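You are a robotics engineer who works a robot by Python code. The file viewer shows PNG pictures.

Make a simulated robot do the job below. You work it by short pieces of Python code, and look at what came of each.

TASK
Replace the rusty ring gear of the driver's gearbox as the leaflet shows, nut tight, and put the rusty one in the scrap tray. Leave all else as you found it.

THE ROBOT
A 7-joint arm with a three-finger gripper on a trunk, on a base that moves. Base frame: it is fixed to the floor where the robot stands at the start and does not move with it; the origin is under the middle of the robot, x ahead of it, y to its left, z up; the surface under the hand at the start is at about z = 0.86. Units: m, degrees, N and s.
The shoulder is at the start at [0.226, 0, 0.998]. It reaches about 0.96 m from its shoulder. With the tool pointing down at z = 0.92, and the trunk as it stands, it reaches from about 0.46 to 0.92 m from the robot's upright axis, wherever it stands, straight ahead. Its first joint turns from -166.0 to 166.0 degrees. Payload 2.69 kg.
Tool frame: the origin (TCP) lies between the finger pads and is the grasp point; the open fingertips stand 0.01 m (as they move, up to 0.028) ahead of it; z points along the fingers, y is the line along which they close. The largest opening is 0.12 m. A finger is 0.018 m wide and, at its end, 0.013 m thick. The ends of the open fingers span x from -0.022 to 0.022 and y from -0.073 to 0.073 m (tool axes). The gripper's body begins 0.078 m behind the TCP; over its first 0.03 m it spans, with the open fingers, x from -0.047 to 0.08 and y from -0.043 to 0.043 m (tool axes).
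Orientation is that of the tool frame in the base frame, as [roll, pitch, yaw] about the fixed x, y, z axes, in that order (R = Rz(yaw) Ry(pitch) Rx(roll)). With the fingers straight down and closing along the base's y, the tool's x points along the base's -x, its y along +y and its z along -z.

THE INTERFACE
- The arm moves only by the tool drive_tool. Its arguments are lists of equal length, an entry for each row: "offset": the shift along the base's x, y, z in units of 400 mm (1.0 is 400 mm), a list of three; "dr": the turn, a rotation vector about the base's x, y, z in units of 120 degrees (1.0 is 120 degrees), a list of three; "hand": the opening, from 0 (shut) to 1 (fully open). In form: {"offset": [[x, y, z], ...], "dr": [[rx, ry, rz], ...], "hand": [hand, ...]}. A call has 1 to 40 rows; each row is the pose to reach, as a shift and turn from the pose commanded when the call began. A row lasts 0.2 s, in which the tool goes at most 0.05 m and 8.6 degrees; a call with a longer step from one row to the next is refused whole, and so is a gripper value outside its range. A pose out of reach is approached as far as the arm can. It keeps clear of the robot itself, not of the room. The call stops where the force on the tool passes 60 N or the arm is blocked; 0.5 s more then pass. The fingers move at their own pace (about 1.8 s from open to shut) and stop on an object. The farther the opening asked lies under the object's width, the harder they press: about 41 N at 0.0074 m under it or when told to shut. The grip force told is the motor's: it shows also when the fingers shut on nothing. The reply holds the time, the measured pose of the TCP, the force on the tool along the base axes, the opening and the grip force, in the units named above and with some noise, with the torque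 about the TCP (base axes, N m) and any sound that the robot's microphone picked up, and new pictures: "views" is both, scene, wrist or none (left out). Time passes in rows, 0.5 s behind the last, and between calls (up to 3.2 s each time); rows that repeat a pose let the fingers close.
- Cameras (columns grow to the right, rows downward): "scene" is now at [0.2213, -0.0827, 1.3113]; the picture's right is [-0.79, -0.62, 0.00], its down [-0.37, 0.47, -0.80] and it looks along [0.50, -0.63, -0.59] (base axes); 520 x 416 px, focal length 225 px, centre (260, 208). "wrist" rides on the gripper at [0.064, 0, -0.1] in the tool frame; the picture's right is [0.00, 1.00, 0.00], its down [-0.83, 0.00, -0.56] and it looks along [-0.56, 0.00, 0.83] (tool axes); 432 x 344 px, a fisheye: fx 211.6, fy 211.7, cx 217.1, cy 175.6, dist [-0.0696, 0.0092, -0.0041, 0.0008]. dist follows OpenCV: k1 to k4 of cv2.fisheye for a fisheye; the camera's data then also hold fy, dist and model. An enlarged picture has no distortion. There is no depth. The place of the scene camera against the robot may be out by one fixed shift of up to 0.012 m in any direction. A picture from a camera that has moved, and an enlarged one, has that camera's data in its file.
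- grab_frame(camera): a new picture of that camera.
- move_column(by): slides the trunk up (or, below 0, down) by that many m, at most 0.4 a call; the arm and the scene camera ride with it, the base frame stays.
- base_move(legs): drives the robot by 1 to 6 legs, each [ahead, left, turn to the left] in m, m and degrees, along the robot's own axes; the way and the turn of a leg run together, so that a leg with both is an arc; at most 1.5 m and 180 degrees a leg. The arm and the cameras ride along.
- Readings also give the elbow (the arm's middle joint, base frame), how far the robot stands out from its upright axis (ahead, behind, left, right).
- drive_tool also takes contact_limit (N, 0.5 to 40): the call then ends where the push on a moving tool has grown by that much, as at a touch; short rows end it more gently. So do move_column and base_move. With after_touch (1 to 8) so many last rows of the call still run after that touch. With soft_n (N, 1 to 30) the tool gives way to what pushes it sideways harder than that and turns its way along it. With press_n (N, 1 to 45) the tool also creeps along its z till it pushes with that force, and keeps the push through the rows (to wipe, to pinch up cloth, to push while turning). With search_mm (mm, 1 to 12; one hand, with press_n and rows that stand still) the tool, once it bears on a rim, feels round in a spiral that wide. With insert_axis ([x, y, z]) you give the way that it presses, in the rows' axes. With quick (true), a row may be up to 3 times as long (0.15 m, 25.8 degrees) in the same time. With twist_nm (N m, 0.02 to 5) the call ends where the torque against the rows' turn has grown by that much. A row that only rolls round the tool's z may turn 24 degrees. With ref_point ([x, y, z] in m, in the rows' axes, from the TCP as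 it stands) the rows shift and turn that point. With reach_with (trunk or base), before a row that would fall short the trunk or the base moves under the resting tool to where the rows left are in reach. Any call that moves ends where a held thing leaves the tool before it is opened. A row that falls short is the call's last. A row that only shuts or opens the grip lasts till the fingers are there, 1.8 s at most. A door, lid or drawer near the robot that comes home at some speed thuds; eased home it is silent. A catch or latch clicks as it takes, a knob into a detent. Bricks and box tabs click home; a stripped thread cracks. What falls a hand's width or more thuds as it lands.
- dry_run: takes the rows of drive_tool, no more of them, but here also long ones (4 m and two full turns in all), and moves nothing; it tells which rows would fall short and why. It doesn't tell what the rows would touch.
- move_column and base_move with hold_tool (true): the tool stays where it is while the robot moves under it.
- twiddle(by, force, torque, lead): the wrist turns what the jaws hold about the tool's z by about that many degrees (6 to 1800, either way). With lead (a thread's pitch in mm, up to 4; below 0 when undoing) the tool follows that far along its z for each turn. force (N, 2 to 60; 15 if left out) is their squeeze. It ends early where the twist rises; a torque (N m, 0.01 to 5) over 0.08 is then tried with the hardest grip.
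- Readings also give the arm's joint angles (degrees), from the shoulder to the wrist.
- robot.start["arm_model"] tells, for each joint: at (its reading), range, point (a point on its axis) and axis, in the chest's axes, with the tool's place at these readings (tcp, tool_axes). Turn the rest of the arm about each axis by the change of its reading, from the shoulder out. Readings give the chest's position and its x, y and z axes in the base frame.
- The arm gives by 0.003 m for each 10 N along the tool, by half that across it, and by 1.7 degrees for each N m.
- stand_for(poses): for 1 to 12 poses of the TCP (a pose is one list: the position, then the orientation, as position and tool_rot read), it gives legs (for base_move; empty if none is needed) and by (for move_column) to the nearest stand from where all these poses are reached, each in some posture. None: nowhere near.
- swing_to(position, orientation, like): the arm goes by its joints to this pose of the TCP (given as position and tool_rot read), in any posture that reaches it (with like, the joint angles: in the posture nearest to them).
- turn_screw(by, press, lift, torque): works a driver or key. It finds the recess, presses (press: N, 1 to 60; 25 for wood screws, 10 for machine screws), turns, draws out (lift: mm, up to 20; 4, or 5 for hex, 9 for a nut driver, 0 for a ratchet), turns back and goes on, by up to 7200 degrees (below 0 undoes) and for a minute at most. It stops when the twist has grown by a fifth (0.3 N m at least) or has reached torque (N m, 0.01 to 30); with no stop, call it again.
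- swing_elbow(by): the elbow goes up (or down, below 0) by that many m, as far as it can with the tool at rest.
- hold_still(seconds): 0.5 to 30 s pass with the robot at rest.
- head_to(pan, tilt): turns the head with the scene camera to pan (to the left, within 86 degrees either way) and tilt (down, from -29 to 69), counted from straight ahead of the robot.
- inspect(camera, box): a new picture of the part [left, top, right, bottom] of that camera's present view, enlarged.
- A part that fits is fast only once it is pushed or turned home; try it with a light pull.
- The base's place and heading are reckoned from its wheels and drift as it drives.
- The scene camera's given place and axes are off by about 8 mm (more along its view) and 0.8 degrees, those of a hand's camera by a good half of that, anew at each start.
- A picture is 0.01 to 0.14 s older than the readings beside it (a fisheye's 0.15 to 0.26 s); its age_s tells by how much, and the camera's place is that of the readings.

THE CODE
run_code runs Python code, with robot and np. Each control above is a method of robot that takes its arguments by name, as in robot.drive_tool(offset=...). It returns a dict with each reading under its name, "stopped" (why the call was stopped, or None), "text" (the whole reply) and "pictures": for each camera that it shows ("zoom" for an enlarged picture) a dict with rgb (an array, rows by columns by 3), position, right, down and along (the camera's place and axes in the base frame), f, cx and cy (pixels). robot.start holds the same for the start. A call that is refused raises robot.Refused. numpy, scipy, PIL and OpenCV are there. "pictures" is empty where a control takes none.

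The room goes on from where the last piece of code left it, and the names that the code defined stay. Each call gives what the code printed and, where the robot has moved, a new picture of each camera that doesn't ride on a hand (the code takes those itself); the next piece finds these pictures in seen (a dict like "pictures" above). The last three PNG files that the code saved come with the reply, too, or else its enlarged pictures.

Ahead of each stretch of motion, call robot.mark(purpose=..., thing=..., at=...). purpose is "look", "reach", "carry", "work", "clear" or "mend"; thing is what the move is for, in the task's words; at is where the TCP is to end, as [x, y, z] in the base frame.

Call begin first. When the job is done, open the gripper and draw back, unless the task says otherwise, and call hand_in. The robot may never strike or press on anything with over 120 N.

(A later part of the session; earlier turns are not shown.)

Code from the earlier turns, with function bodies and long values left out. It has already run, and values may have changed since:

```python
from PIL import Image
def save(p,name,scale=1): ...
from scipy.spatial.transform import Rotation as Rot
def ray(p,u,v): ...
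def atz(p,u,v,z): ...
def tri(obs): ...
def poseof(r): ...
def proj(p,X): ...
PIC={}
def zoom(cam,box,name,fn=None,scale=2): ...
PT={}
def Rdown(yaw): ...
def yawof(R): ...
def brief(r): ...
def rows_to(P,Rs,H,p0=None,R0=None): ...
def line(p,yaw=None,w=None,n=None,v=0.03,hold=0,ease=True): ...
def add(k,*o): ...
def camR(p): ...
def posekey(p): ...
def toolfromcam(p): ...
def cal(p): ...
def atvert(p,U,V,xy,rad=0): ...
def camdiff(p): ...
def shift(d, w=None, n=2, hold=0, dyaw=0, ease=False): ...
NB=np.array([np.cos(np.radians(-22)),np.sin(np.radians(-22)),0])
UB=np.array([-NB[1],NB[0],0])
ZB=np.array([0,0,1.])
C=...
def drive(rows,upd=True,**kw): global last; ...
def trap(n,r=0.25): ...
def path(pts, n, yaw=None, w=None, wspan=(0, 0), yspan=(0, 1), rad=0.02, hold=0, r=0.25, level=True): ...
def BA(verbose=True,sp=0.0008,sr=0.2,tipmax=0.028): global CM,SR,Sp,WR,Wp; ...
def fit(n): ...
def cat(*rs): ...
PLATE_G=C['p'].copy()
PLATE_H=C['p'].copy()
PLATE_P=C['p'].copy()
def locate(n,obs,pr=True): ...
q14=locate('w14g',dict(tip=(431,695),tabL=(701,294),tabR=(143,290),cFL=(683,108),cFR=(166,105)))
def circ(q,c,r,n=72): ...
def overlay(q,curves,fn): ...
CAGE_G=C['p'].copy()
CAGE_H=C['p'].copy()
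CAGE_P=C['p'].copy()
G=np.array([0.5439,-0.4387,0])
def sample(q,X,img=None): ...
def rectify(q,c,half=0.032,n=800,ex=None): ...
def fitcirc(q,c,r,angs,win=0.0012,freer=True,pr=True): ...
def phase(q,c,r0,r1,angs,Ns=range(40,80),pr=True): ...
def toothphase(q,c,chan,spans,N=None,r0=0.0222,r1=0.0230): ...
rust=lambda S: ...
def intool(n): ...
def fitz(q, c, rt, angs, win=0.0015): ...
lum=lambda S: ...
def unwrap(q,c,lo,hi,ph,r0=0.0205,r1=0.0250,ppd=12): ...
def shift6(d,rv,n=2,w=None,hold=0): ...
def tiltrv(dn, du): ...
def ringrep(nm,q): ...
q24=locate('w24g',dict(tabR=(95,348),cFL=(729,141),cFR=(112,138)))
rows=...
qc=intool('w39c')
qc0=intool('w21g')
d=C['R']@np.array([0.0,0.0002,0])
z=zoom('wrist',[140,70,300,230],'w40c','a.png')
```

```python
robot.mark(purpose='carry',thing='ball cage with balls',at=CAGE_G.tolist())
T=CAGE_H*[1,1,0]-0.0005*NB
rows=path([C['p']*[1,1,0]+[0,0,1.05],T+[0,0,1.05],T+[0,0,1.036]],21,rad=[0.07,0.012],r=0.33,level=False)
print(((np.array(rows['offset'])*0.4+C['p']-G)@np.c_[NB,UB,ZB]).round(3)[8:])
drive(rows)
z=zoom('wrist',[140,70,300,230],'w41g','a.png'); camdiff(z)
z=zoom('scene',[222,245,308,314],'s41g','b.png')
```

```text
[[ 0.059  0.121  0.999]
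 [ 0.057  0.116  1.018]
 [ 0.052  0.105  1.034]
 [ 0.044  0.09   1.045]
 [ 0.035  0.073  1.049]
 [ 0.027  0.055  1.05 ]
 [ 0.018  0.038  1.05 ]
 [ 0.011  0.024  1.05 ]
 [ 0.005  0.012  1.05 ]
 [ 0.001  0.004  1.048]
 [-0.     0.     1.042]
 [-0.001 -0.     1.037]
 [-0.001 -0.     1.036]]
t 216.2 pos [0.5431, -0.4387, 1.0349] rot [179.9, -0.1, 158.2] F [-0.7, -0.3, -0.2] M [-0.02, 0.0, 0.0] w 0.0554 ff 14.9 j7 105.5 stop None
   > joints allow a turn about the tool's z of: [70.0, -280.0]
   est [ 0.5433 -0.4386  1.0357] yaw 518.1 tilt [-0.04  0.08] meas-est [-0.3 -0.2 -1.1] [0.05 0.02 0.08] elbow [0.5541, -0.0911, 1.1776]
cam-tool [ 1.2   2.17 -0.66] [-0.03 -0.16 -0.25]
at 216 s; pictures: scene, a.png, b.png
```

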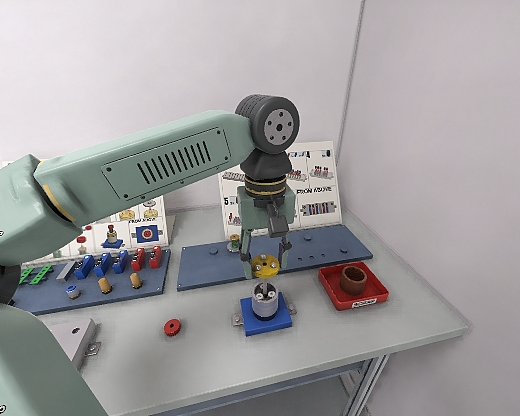

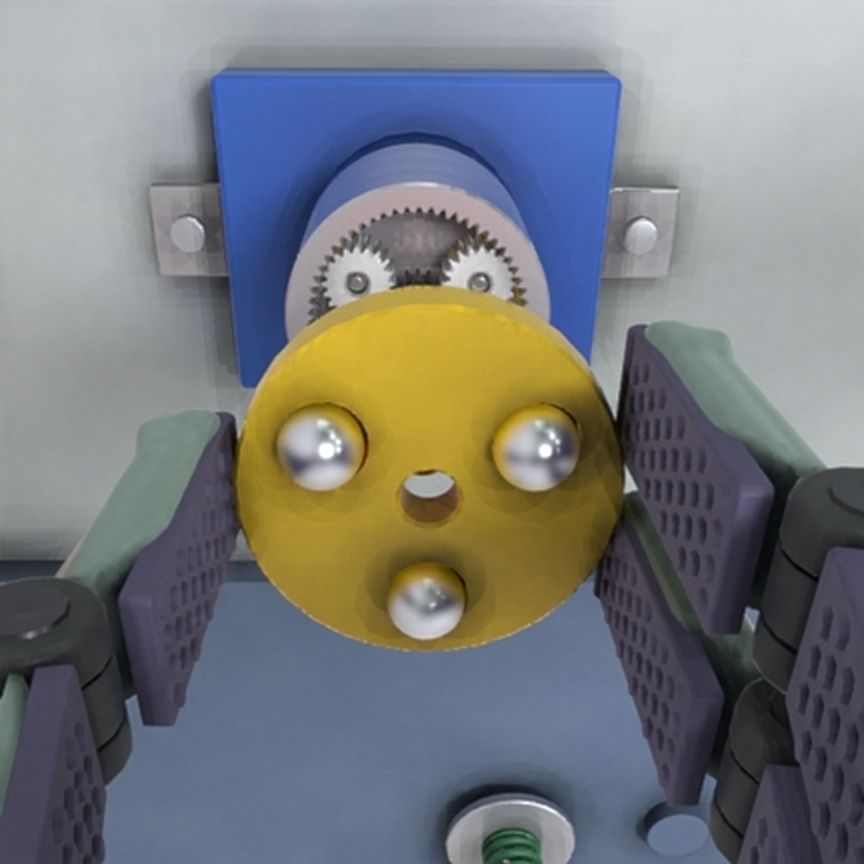

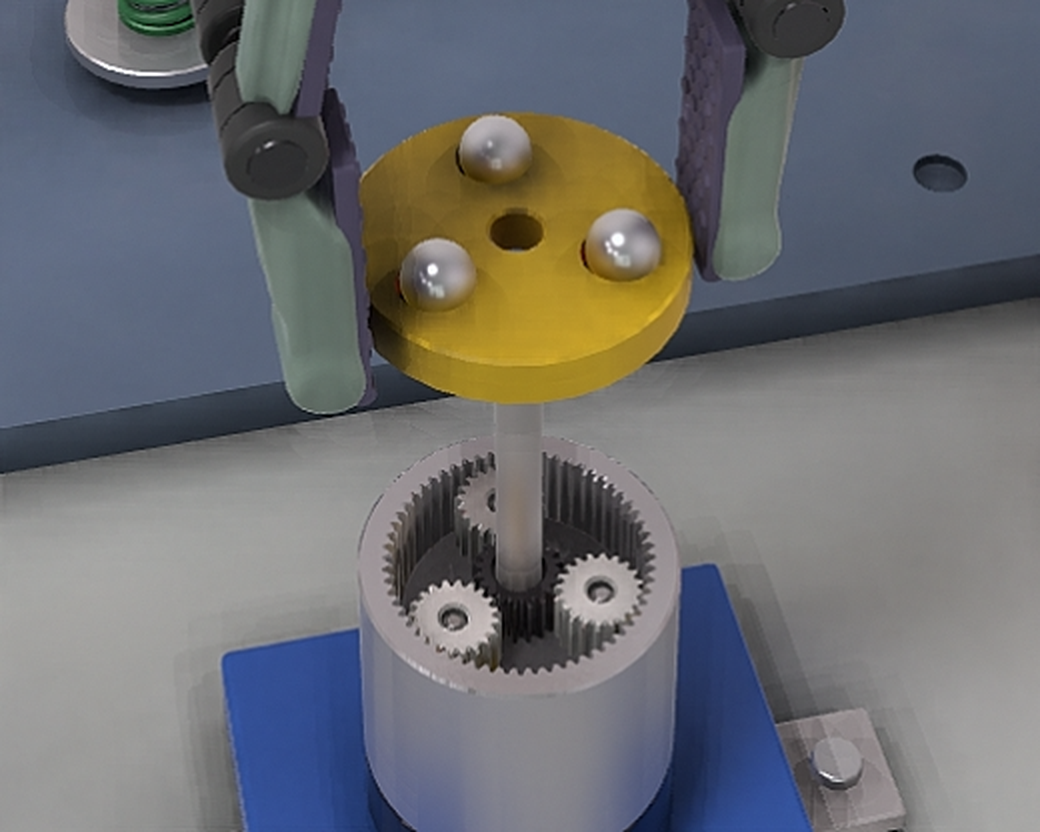

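```python
q=q24; PT['pinL']=tri([(q24,525/2,487/2),(fit('s13g'),453/2,(375+9)/2)])[0]; PT['pinR']=tri([(q24,324/2,486/2),(fit('s13g'),602/2,(348+9)/2)])[0]; print(PT['pinL'],PT['pinR'])
Cs=dict(C); C['p']=CAGE_H.copy()
q21=locate('w21g',dict(tabL=(644,227),tabR=(195,224),cFL=(624,73),cFR=(220,71),pinL=(485,271),pinR=(363,271)))
C['p']=CAGE_G.copy()
q20=locate('w20g',dict(tabL=(714,308),tabR=(131,305),cFL=(698,118),cFR=(153,114),tip=(437,765)))
C.update(Cs)
q41=locate('w41g',dict(tabL=(641,236),tabR=(188,233),cFL=(620,81),cFR=(213,79),pinL=(481,283),pinR=(358,282)))
for nm,q,uv in [('20',q20,(430,489)),('21',q21,(430,489)),('41',q41,(429.5,497))]:
    X=atz(q,uv[0]/2,uv[1]/2,q['tp'][2]-0.0195); print(nm,((X-PT['tip'])@np.c_[NB,UB,ZB]*1000).round(2),(np.degrees(q['tR'][:,2]@np.c_[NB,UB])).round(2))
```

```text
[ 0.5434 -0.4239  0.9351] [ 0.5332 -0.4477  0.9356]
w21g tool [ 0.5446 -0.4393  1.0399] d [ 0.73 -0.62  0.08] [-0.11 -0.14 -0.16] res 1.1 tip in tool [-0.27  0.75 38.46] axis@0.95 [-0.17  0.75 94.87]
w20g tool [ 0.545  -0.439   0.9673] d [ 1.06 -0.18 -0.11] [-0.37 -0.32 -0.2 ] res 1.4 tip in tool [ -0.28   0.2  -34.07] axis@0.95 [ 0.08  0.35 22.33]
w41g tool [ 0.5437 -0.4382  1.0362] d [0.42 0.32 0.45] [ 0.11 -0.14 -0.11] res 0.6 tip in tool [-1.52 -0.05 34.75] axis@0.95 [-1.5  -0.26 91.16]
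20 [ -0.77   0.2  -53.57] [ 0.37 -0.16]
21 [-1.13 -0.21 18.96] [0.1  0.01]
41 [-1.06  0.48 15.25] [0.02 0.22]
at 216 s; pictures: none, as the robot has not moved
```

```python
drive(cat(shift(0.0002*NB-0.0002*UB+[0,0,-0.002],n=1),shift([0,0,-0.010],n=5),shift([0,0,-0.050],n=10),shift([0,0,-0.010],n=6)),contact_limit=4)
z=zoom('wrist',[140,70,300,230],'w42g','a.png'); camdiff(z)
z=zoom('scene',[222,265,308,334],'s42g','b.png')
```

```text
t 218.7 pos [0.5432, -0.4394, 1.0133] rot [179.9, -0.1, 158.2] F [0.6, -0.2, -0.4] M [0.0, 0.04, -0.01] w 0.0554 ff 15.1 j7 104.7 stop stopped in row 10: the force on the tool changed by as much as was asked; the commanded pose now lies on the row's line, as far along as the tool got
   > joints allow a turn about the tool's z of: [70.0, -280.0]
   > stopped in row 10: the force on the tool changed by as much as was asked; the commanded pose now lies on the row's line, as far along as the tool got
   est [ 0.5434 -0.439   1.0133] yaw 518.1 tilt [-0.04  0.09] meas-est [-0.2 -0.6  0. ] [0.05 0.02 0.07] elbow [0.5578, -0.0868, 1.1682]
cam-tool [ 1.73  2.4  -0.37] [ 0.05 -0.08 -0.14]
at 219 s; pictures: scene, a.png, b.png
```

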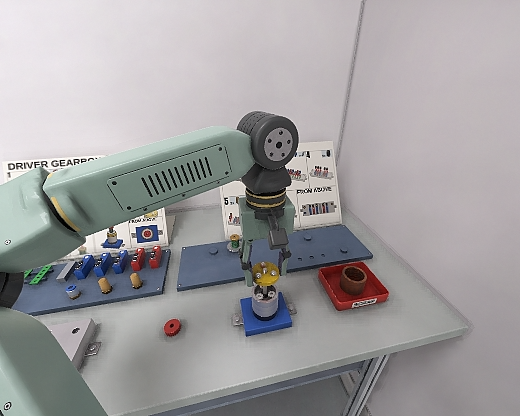

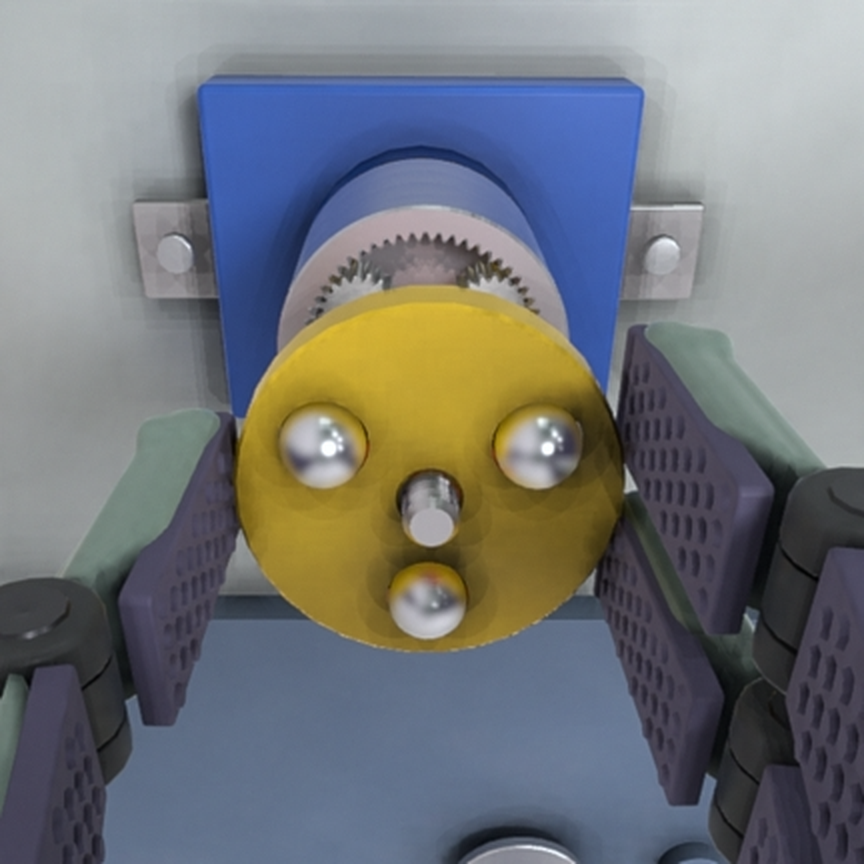

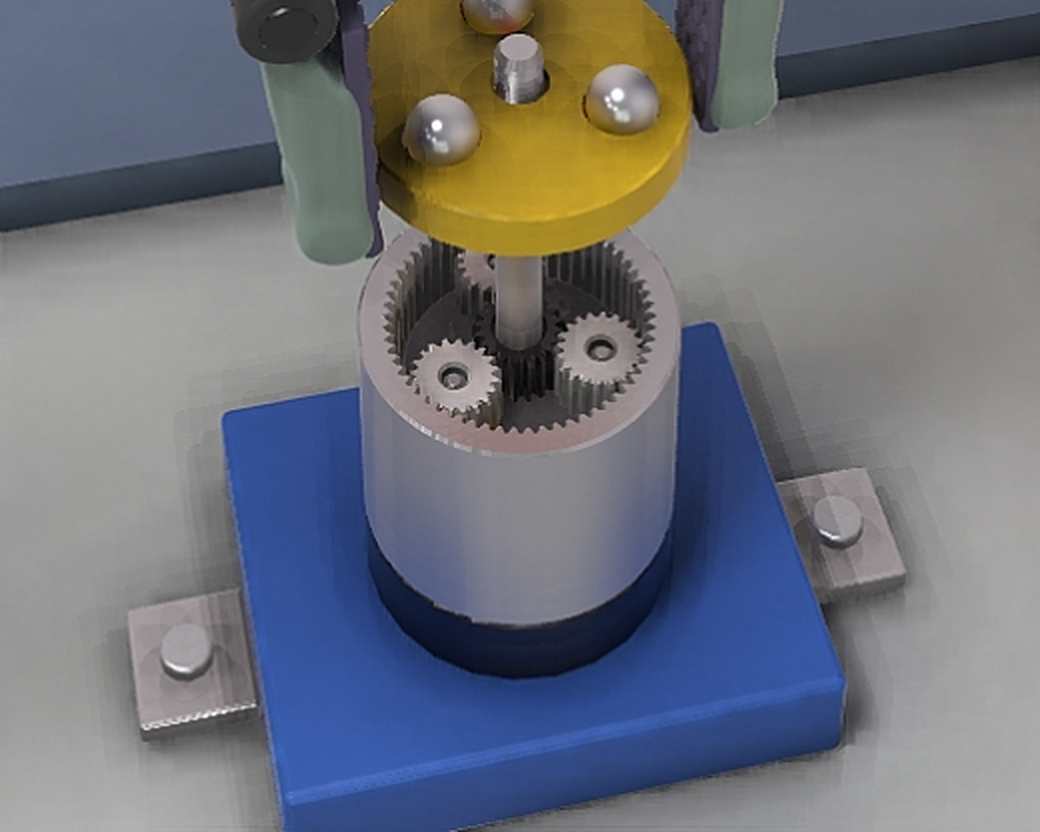

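```python
z=zoom('wrist',[195,140,245,190],'w42z','a.png')
z=zoom('scene',[250,260,280,284],'s42z','b.png')
q42=locate('w42g',dict(tabL=(663,256),tabR=(175,253),cFL=(642,91),cFR=(200,89),tip=(431,526)))
X=atz(q42,430/2,497/2,q42['tp'][2]-0.0193); print(((X-PT['tip'])@np.c_[NB,UB,ZB]*1000).round(2),(np.degrees(q42['tR'][:,2]@np.c_[NB,UB])).round(2))
```

```text
w42g tool [ 0.5439 -0.4388  1.014 ] d [0.53 0.15 0.66] [-0.04 -0.16 -0.15] res 0.7 tip in tool [-1.15  0.57 12.55] axis@0.95 [-1.06  0.49 68.96]
[-0.78 -0.01 -6.75] [0.09 0.09]
at 219 s; pictures: a.png, b.png
```

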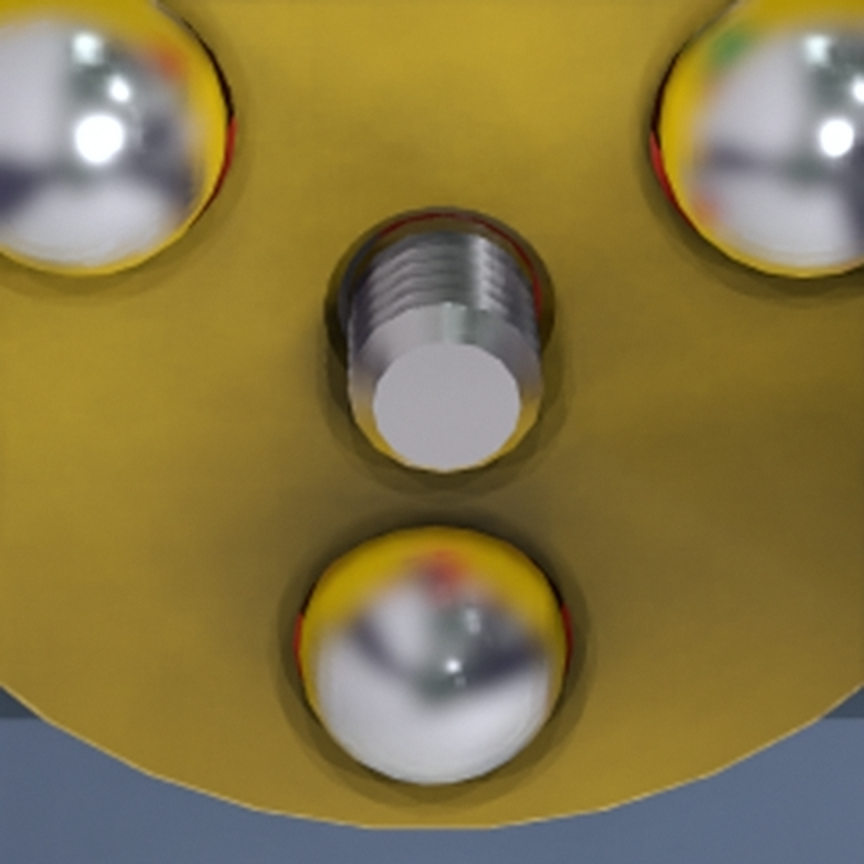

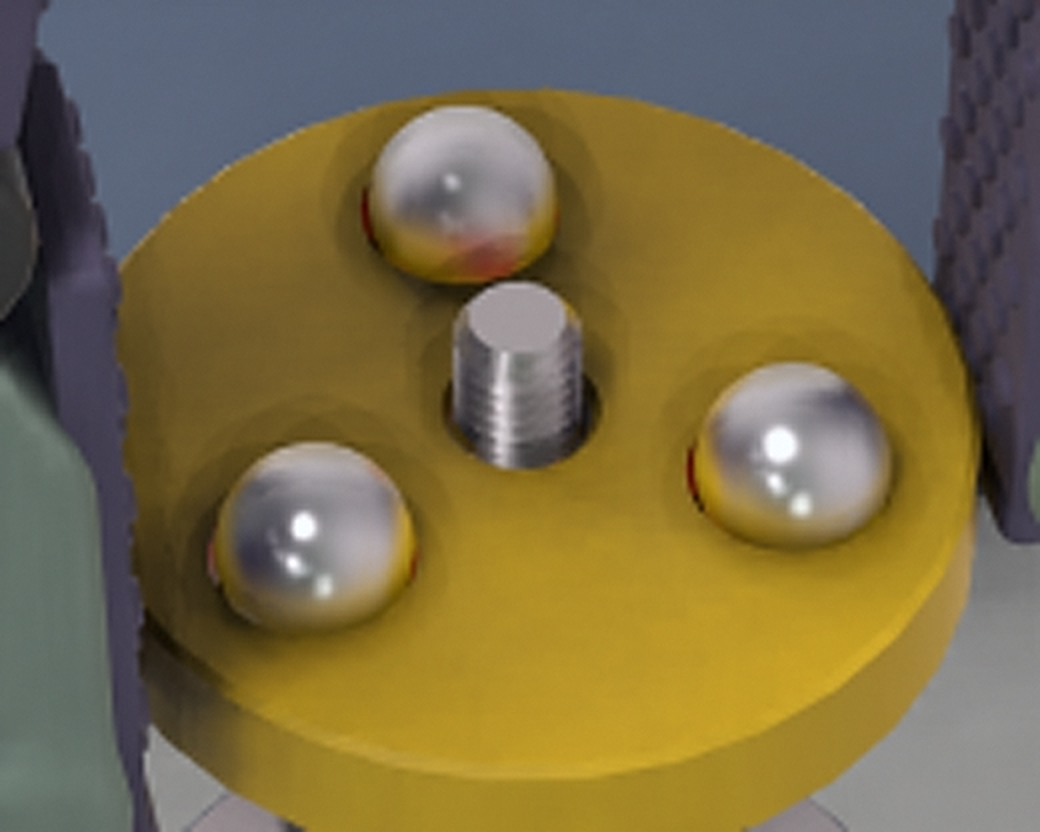

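```python
drive(cat(shift(0.0005*NB+0.0002*UB+[0,0,-0.002],n=1),shift([0,0,-0.038],n=9),shift([0,0,-0.010],n=6)),contact_limit=5)
z=zoom('wrist',[140,70,300,230],'w43g','a.png'); camdiff(z)
z=zoom('scene',[222,265,308,334],'s43g')
def side(a,b,fn): Image.fromarray(np.hstack([np.asarray(PIC[a]['rgb'])[:,130:390],np.asarray(PIC[b]['rgb'])[:,130:390]]).astype(np.uint8)).resize((1040,832),Image.LANCZOS).save(fn)
side('s20g','s43g','b.png')
```

```text
t 222.7 pos [0.5424, -0.4397, 0.9662] rot [179.9, 0.0, 158.2] F [0.0, -0.5, 0.7] M [0.03, -0.01, -0.01] w 0.0554 ff 15.1 j7 103.2 stop stopped in row 16: the force on the tool changed by as much as was asked; the commanded pose now lies on the row's line, as far along as the tool got
   > joints allow a turn about the tool's z of: [70.0, -280.0]
   > stopped in row 16: the force on the tool changed by as much as was asked; the commanded pose now lies on the row's line, as far along as the tool got
   est [ 0.5434 -0.4392  0.9662] yaw 518.1 tilt [-0.03  0.09] meas-est [-1.5 -0.7  0. ] [ 0.   -0.08  0.06] elbow [0.5659, -0.0851, 1.1489]
cam-tool [ 1.82  1.47 -0.71] [ 0.1   0.08 -0.15]
at 223 s; pictures: scene, a.png, b.png
```

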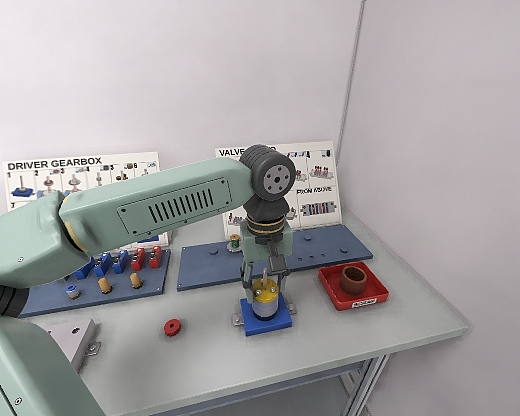

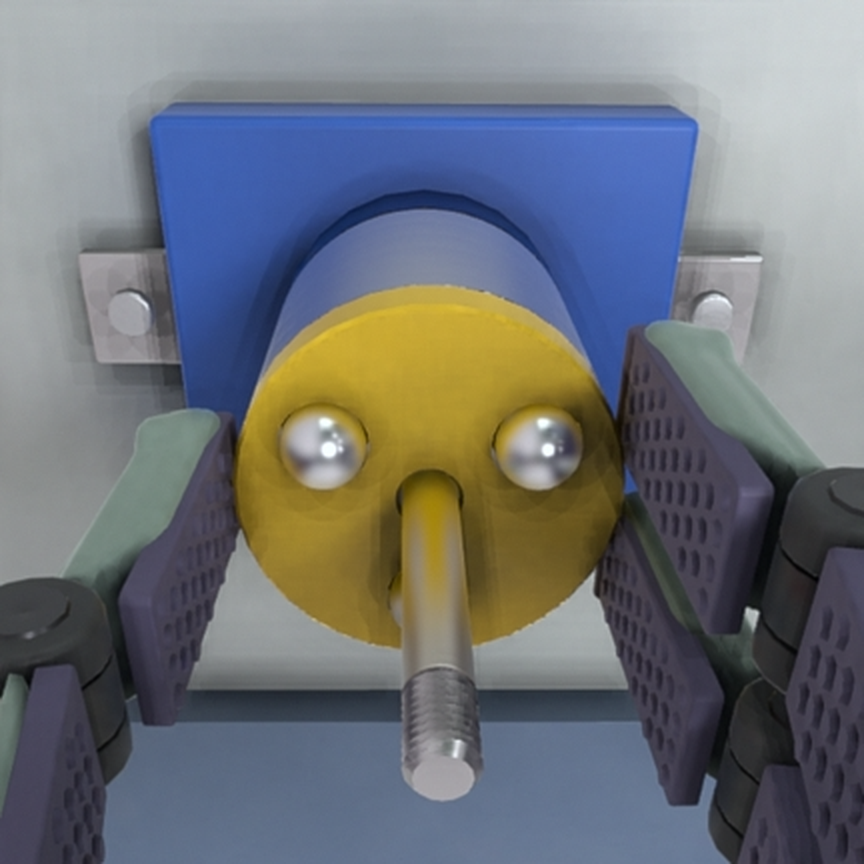

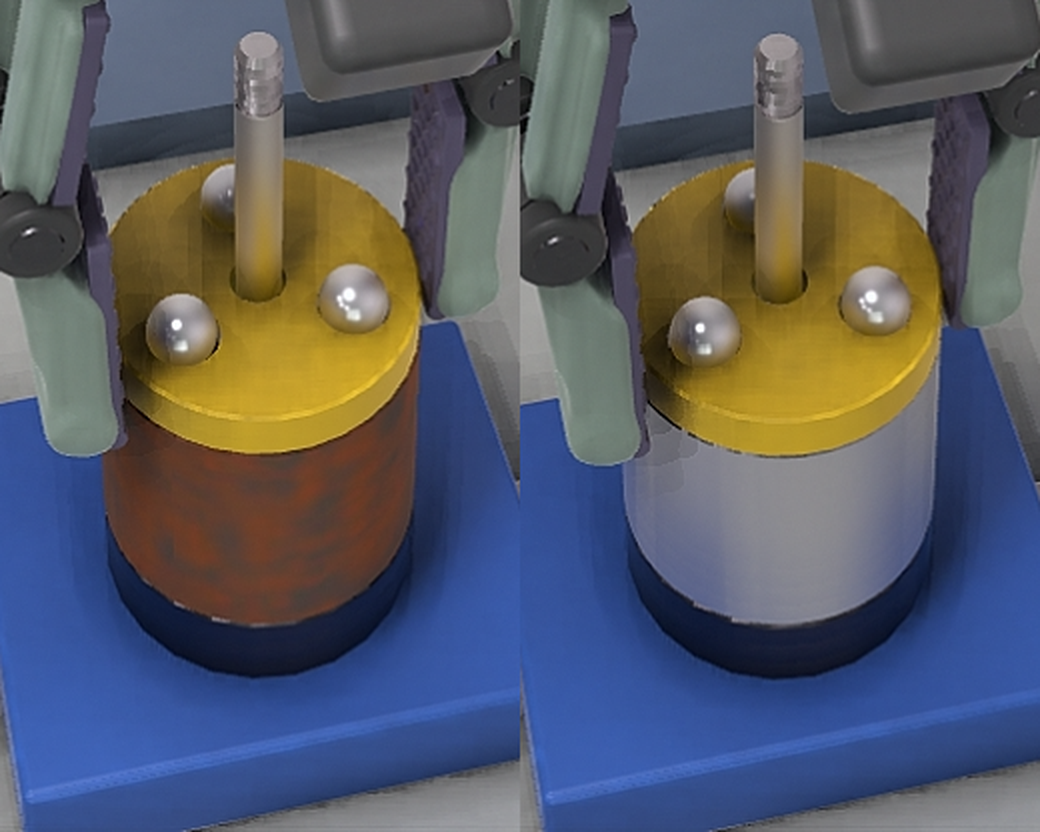

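```python
robot.mark(purpose='clear',thing='ball cage with balls',at=(C['p']+[0,0,0.04]).tolist())
drive(shift([0,0,0],w=0.068,n=1))
robot.mark(purpose='reach',thing='pressure plate with spring and washer',at=PLATE_P.tolist())
rows=path([C['p']*[1,1,0]+[0,0,1.04],PLATE_P*[1,1,0]+[0,0,1.0],PLATE_P*[1,1,0]+[0,0,0.950]],16,w=0.064,wspan=(0.5,0.8),rad=[0.05,0.04],level=False)
drive(rows)
z=zoom('wrist',[140,70,300,230],'w44p','a.png'); camdiff(z)
z=zoom('scene',[222,265,308,334],'s44g','b.png')
qp=intool('w44p'); cp=fitz(qp,[0,0,-0.020-(C['p'][2]-PLATE_P[2])],0.0247,np.r_[np.arange(30,110,3),np.arange(206,286,3)],win=0.002)
qp0=intool('w18p'); cp0=fitz(qp0,[0,0,-0.020],0.0247,np.r_[np.arange(30,110,3),np.arange(206,286,3)],win=0.001)
```

```text
t 223.2 pos [0.5424, -0.4397, 0.9661] rot [179.9, 0.0, 158.2] F [-0.8, 0.5, 0.6] M [0.02, 0.02, 0.03] w 0.0683 ff 0.0 j7 103.2 stop None
   > mean force: [-0.03, -0.01, 0.46]
   > joints allow a turn about the tool's z of: [70.0, -280.0]
   est [ 0.5432 -0.4393  0.9662] yaw 518.2 tilt [-0.02  0.09] meas-est [-1.  -0.5 -0.1] [ 0.   -0.07  0.05] elbow [0.5659, -0.0851, 1.1489]
t 226.8 pos [0.7677, -0.4869, 0.9512] rot [179.9, -0.3, 157.9] F [0.9, -0.3, -0.2] M [0.02, 0.03, 0.0] w 0.0642 ff 0.1 j7 133.9 stop None
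   > joints allow a turn about the tool's z of: [40.0, -310.0]
   est [ 0.7677 -0.4867  0.9504] yaw 518.1 tilt [-0.05  0.1 ] meas-est [ 0.  -0.2  1.2] [ 0.12  0.22 -0.25] elbow [0.608, -0.1727, 1.1058]
cam-tool [ 0.29  2.02 -0.19] [-0.04  0.15 -0.32]
circle [-0.0008 -0.0015 -0.0643] r 24.70 med res 0.055 in tool [ 0.19 -1.7  64.33]
circle [-0.0005  0.0003 -0.0185] r 24.70 med res 0.055 in tool [ 0.58  0.07 18.46]
at 227 s; pictures: scene, a.png, b.png
```

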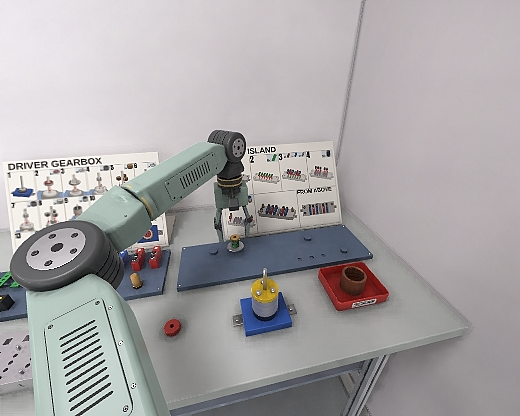

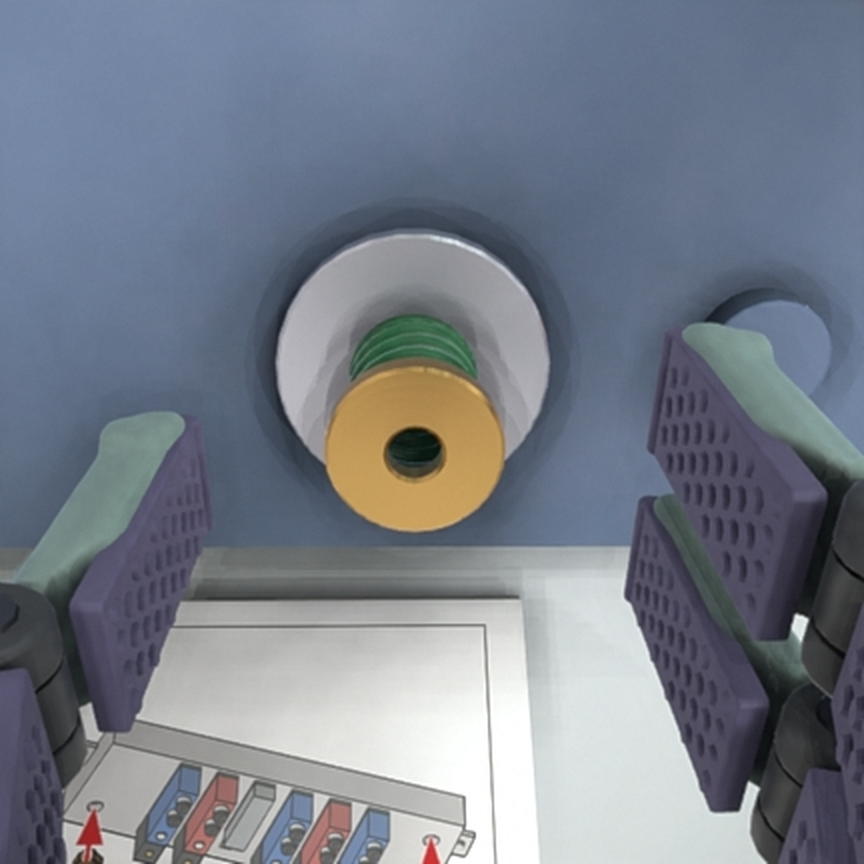

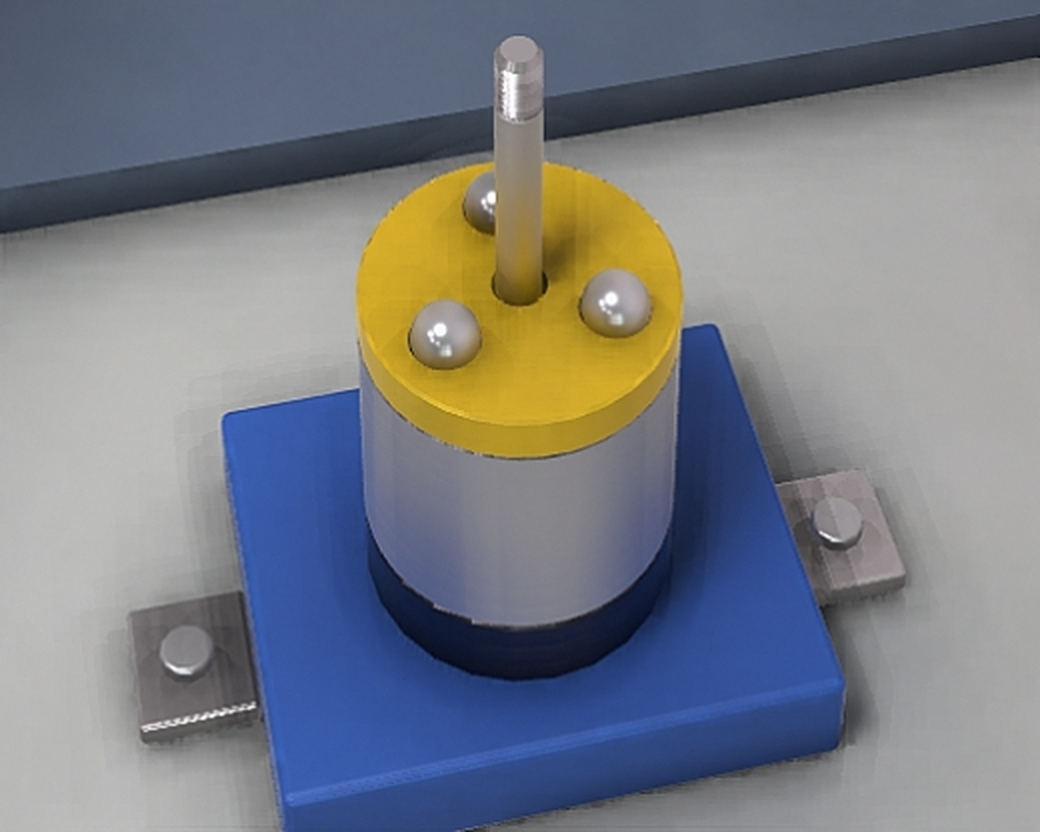

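```python
d=C['R']@np.array([-0.0003,-0.0014,0]); d[2]=-0.0459
drive(shift(d,w=0.058,n=7,ease=True))
z=zoom('wrist',[140,70,300,230],'w45p','a.png'); camdiff(z)
qp=intool('w45p'); cp=fitz(qp,[0,0,-0.0185],0.0247,np.r_[np.arange(30,110,3),np.arange(206,286,3)],win=0.002)
```

```text
t 228.5 pos [0.7684, -0.4872, 0.9055] rot [179.9, 0.3, 158.0] F [0.0, 0.6, -0.2] M [0.04, 0.02, -0.01] w 0.058 ff 0.0 j7 132.3 stop None
   > joints allow a turn about the tool's z of: [40.0, -310.0]
   est [ 0.7677 -0.4879  0.9047] yaw 518.1 tilt [-0.01  0.09] meas-est [1.  0.9 1. ] [-0.12 -0.36 -0.12] elbow [0.6128, -0.1666, 1.0864]
cam-tool [0.64 0.67 0.96] [ 0.06  0.18 -0.24]
circle [-0.0014 -0.     -0.0185] r 24.70 med res 0.067 in tool [ 1.31 -0.56 18.54]
at 229 s; pictures: scene, a.png
```

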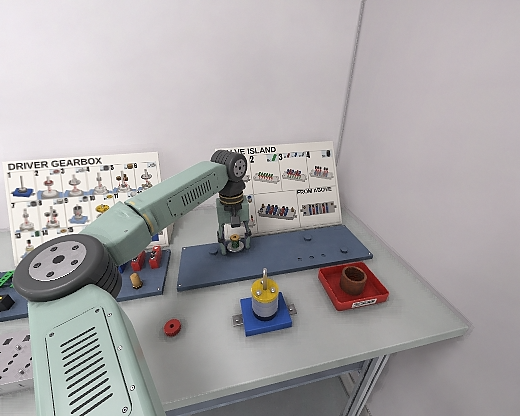

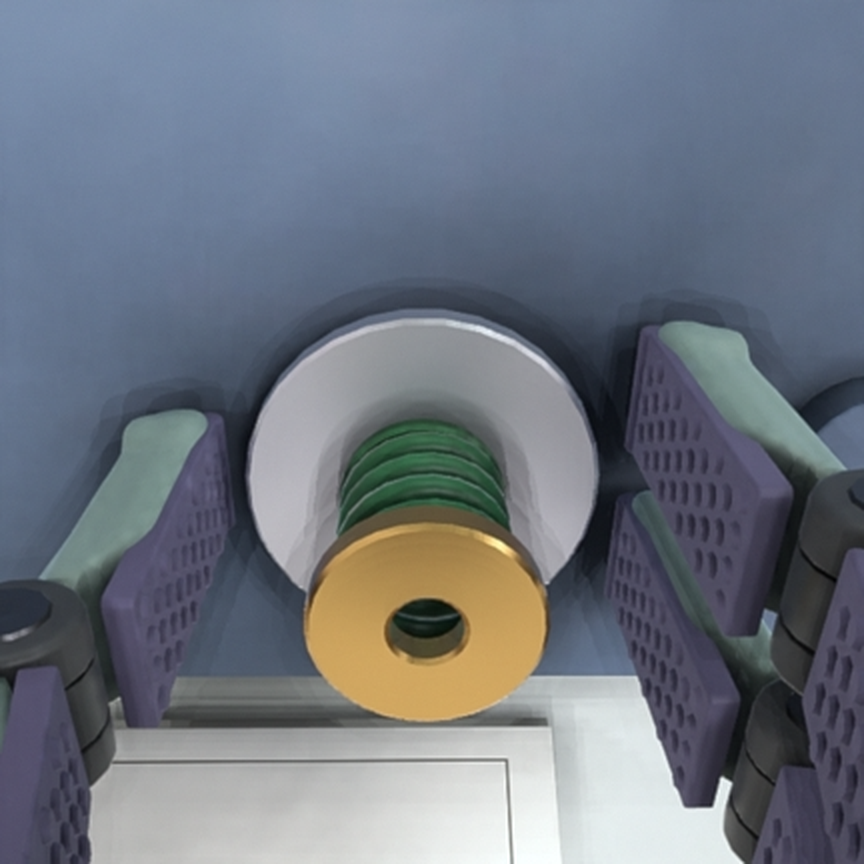

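```python
d=C['R']@np.array([0.0006,-0.0005,0]); d[2]=0
drive(cat(shift(d,w=0.053,n=1,hold=1),shift([0,0,0],w=0.0455,n=1,hold=2)))
z=zoom('wrist',[140,70,300,230],'w46p','a.png'); camdiff(z)
```

```text
t 230.1 pos [0.7686, -0.4878, 0.904] rot [179.7, -0.1, 157.8] F [-0.5, -0.5, 0.1] M [0.02, 0.0, -0.03] w 0.0488 ff 15.0 j7 132.3 stop None
   > mean force: [0.36, 0.26, 0.13]
   > joints allow a turn about the tool's z of: [40.0, -310.0]
   est [ 0.7673 -0.4881  0.9046] yaw 518.1 tilt [-0.    0.11] meas-est [ 1.7  0.3 -0.7] [ 0.23 -0.03 -0.31] elbow [0.6117, -0.1656, 1.0866]
cam-tool [3.29 0.16 0.3 ] [ 0.02  0.08 -0.39]
at 230 s; pictures: scene, a.png
```

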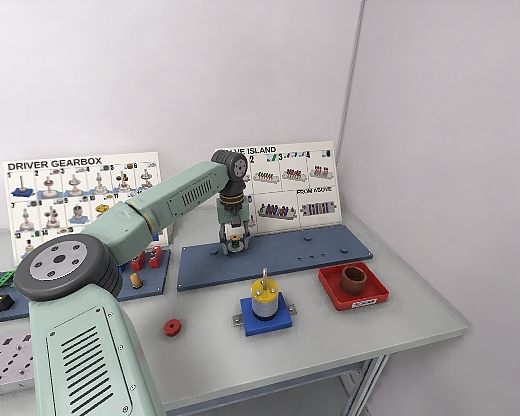

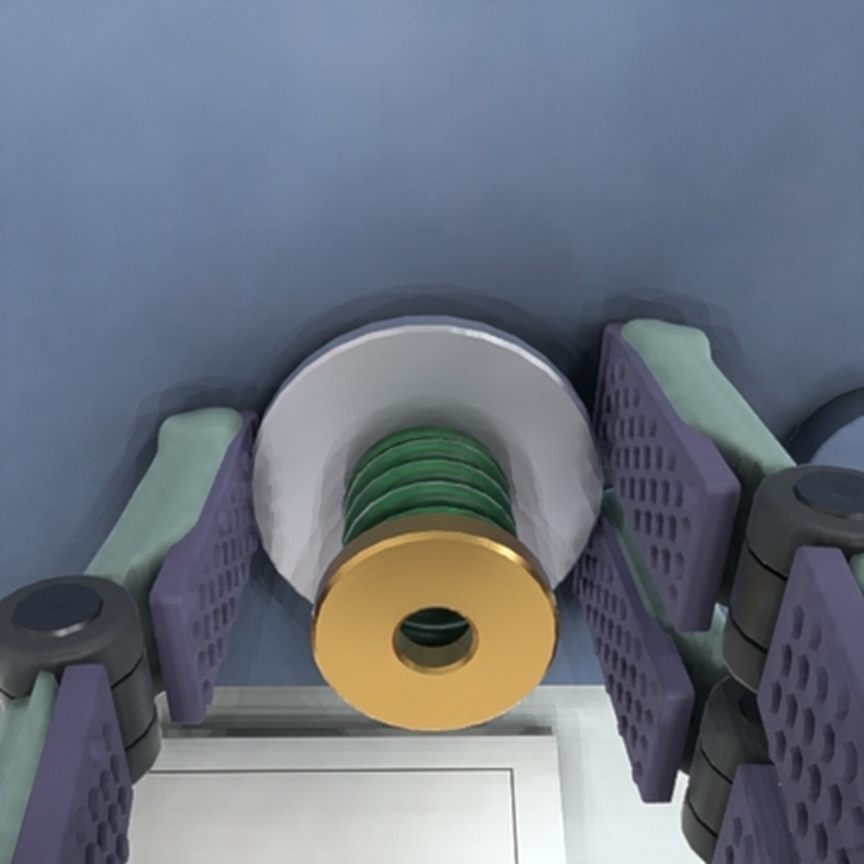

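```python
robot.mark(purpose='carry',thing='pressure plate with spring and washer',at=PLATE_G.tolist())
T=PLATE_H*[1,1,0]
rows=path([C['p']*[1,1,0]+[0,0,1.04],T+[0,0,1.044],T+[0,0,1.030]],23,rad=[0.11,0.012],r=0.35,level=False)
print(((np.array(rows['offset'])*0.4+C['p']-G)@np.c_[NB,UB,ZB]).round(3)[10:])
drive(rows)
z=zoom('wrist',[140,70,300,230],'w47g','a.png'); camdiff(z)
z=zoom('scene',[222,245,308,314],'s47g','b.png')
```

```text
[[0.165 0.028 1.034]
 [0.144 0.024 1.039]
 [0.122 0.021 1.042]
 [0.1   0.017 1.042]
 [0.078 0.013 1.043]
 [0.058 0.01  1.043]
 [0.04  0.007 1.043]
 [0.025 0.004 1.044]
 [0.013 0.002 1.044]
 [0.004 0.001 1.041]
 [0.    0.    1.036]
 [0.    0.    1.031]
 [0.    0.    1.03 ]]
t 234.9 pos [0.5447, -0.4372, 1.0299] rot [179.7, -0.1, 157.8] F [-0.2, -0.1, -0.7] M [-0.02, -0.02, 0.0] w 0.0488 ff 15.4 j7 105.4 stop None
   > joints allow a turn about the tool's z of: [70.0, -280.0]
   est [ 0.5443 -0.4382  1.03  ] yaw 518.0 tilt [-0.    0.14] meas-est [ 0.6  1.4 -0.1] [ 0.2  -0.02 -0.27] elbow [0.5557, -0.087, 1.1697]
cam-tool [ 1.64  0.32 -1.22] [ 0.15  0.15 -0.37]
at 235 s; pictures: scene, a.png, b.png
```

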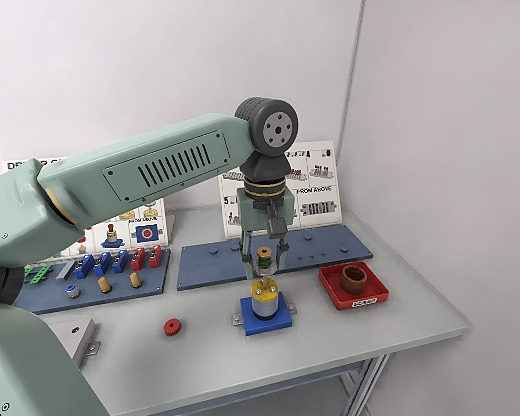

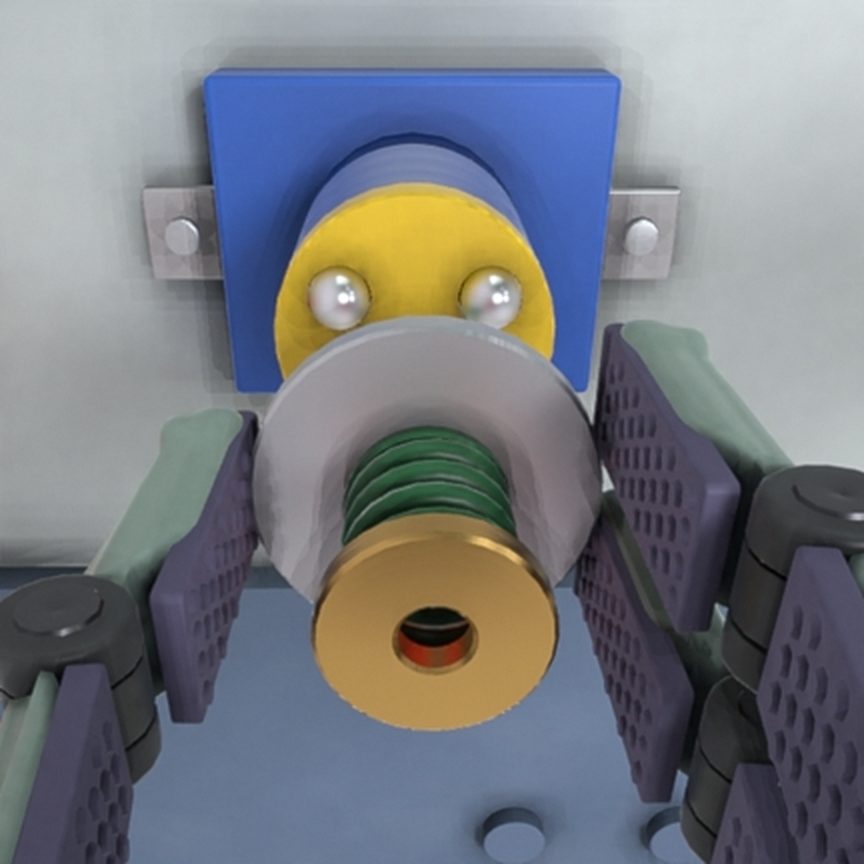

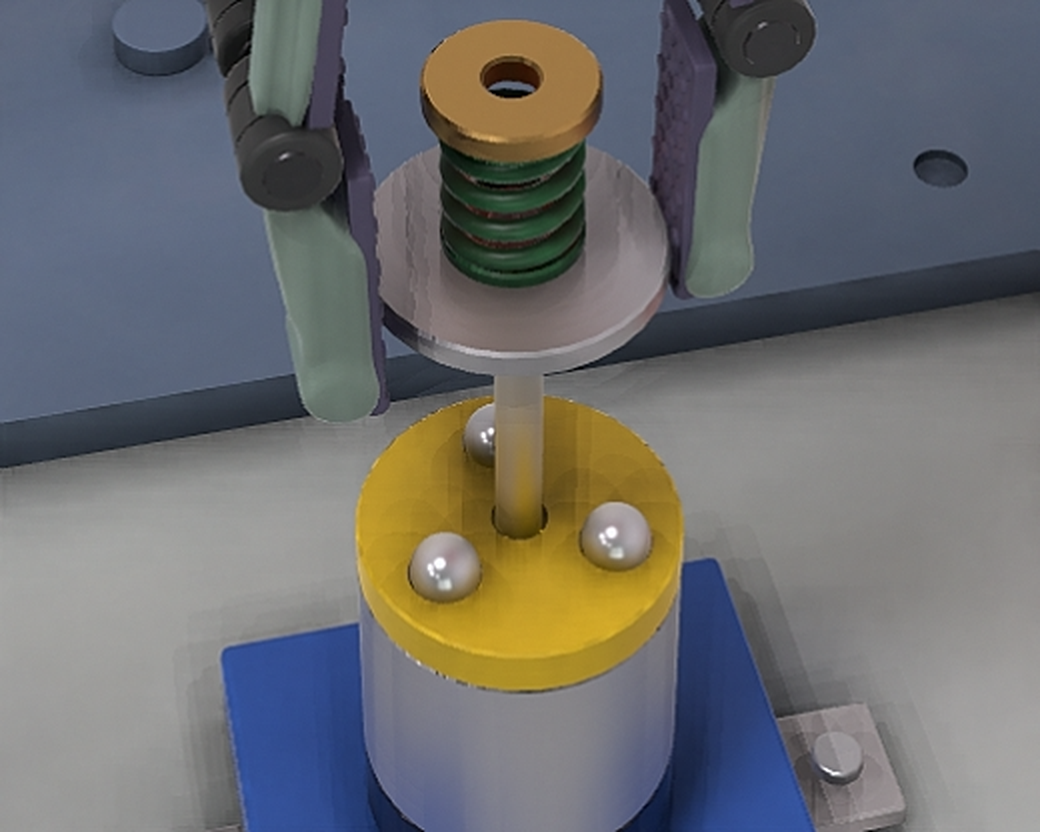

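```python
Cs=dict(C); C['p']=PLATE_H.copy(); C['R']=Rot.from_rotvec(np.radians([-0.3,-0.1,0])).as_matrix()@Rdown(158.0)
q15=locate('w15g',dict(tabL=(651,231),tabR=(191,229),cFL=(632,75),cFR=(216,72),cBR=(246,384),cBL=(595,386)))
C.update(Cs)
q47=locate('w47g',dict(tabL=(642,237),tabR=(182,237),cFL=(620,80),cFR=(205,79),cBR=(237,392),cBL=(588,391)))
for nm,q in [('14',q14),('15',q15),('47',q47)]:
    c,r=fitcirc(q,q['tp']+[0,0,-0.0185],0.0247,np.r_[np.arange(35,110,3),np.arange(206,281,3)],win=0.0015,pr=False)
    cw,rw=fitcirc(q,q['tp']+[0,0,0.0125],0.0136,np.r_[np.arange(-110,70,3)],win=0.0012,pr=False)
    print(nm,'plate',((c-PT['tip'])@np.c_[NB,UB,ZB]*1000).round(2),round(r*1000,2),'washer',((cw-PT['tip'])@np.c_[NB,UB,ZB]*1000).round(2),round(rw*1000,2),(np.degrees(q['tR'][:,2]@np.c_[NB,UB])).round(2))
```

```text
w15g tool [ 0.5447 -0.4391  1.0328] d [ 0.6  -0.52 -1.57] [ 0.02 -0.08 -0.1 ] res 1.0 tip in tool [-0.17  0.67 31.36] axis@0.95 [ 0.1   0.85 87.76]
w47g tool [ 0.5448 -0.4378  1.0313] d [0.48 0.37 1.29] [ 0.08 -0.03 -0.28] res 0.7 tip in tool [-0.78 -0.81 29.85] axis@0.95 [-0.83 -1.02 86.25]
14 plate [ -0.25   0.11 -42.29] 24.57 washer [  1.36   0.03 -11.29] 13.69 [ 0.38 -0.31]
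15 plate [-1.02 -0.56 12.86] 24.46 washer [ 0.95 -0.62 43.86] 13.8 [ 0.27 -0.19]
47 plate [-1.08  0.83 11.35] 24.77 washer [ 1.12  1.07 42.35] 13.99 [-0.05  0.21]
at 235 s; pictures: none, as the robot has not moved
```

```python
drive(cat(shift(0.0004*NB-0.0008*UB+[0,0,-0.001],n=1),shift([0,0,-0.010],n=5),shift([0,0,-0.024],n=6)),contact_limit=5)
z=zoom('wrist',[140,70,300,230],'w48g','a.png'); camdiff(z)
z=zoom('scene',[240,255,290,295],'s48g','b.png')
```

```text
t 237.3 pos [0.5437, -0.4389, 1.0122] rot [179.7, -0.1, 157.8] F [0.3, -0.9, -0.8] M [-0.05, -0.04, 0.02] w 0.0484 ff 14.1 j7 104.6 stop stopped in row 9: the force on the tool changed by as much as was asked; the commanded pose now lies on the row's line, as far along as the tool got
   > joints allow a turn about the tool's z of: [70.0, -280.0]
   > stopped in row 9: the force on the tool changed by as much as was asked; the commanded pose now lies on the row's line, as far along as the tool got
   est [ 0.5441 -0.439   1.0122] yaw 518.0 tilt [0.   0.16] meas-est [-0.7  0.2  0. ] [ 0.18 -0.02 -0.24] elbow [0.5623, -0.0868, 1.1628]
cam-tool [0.9  0.57 0.13] [ 0.14  0.1  -0.36]
at 237 s; pictures: scene, a.png, b.png
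```

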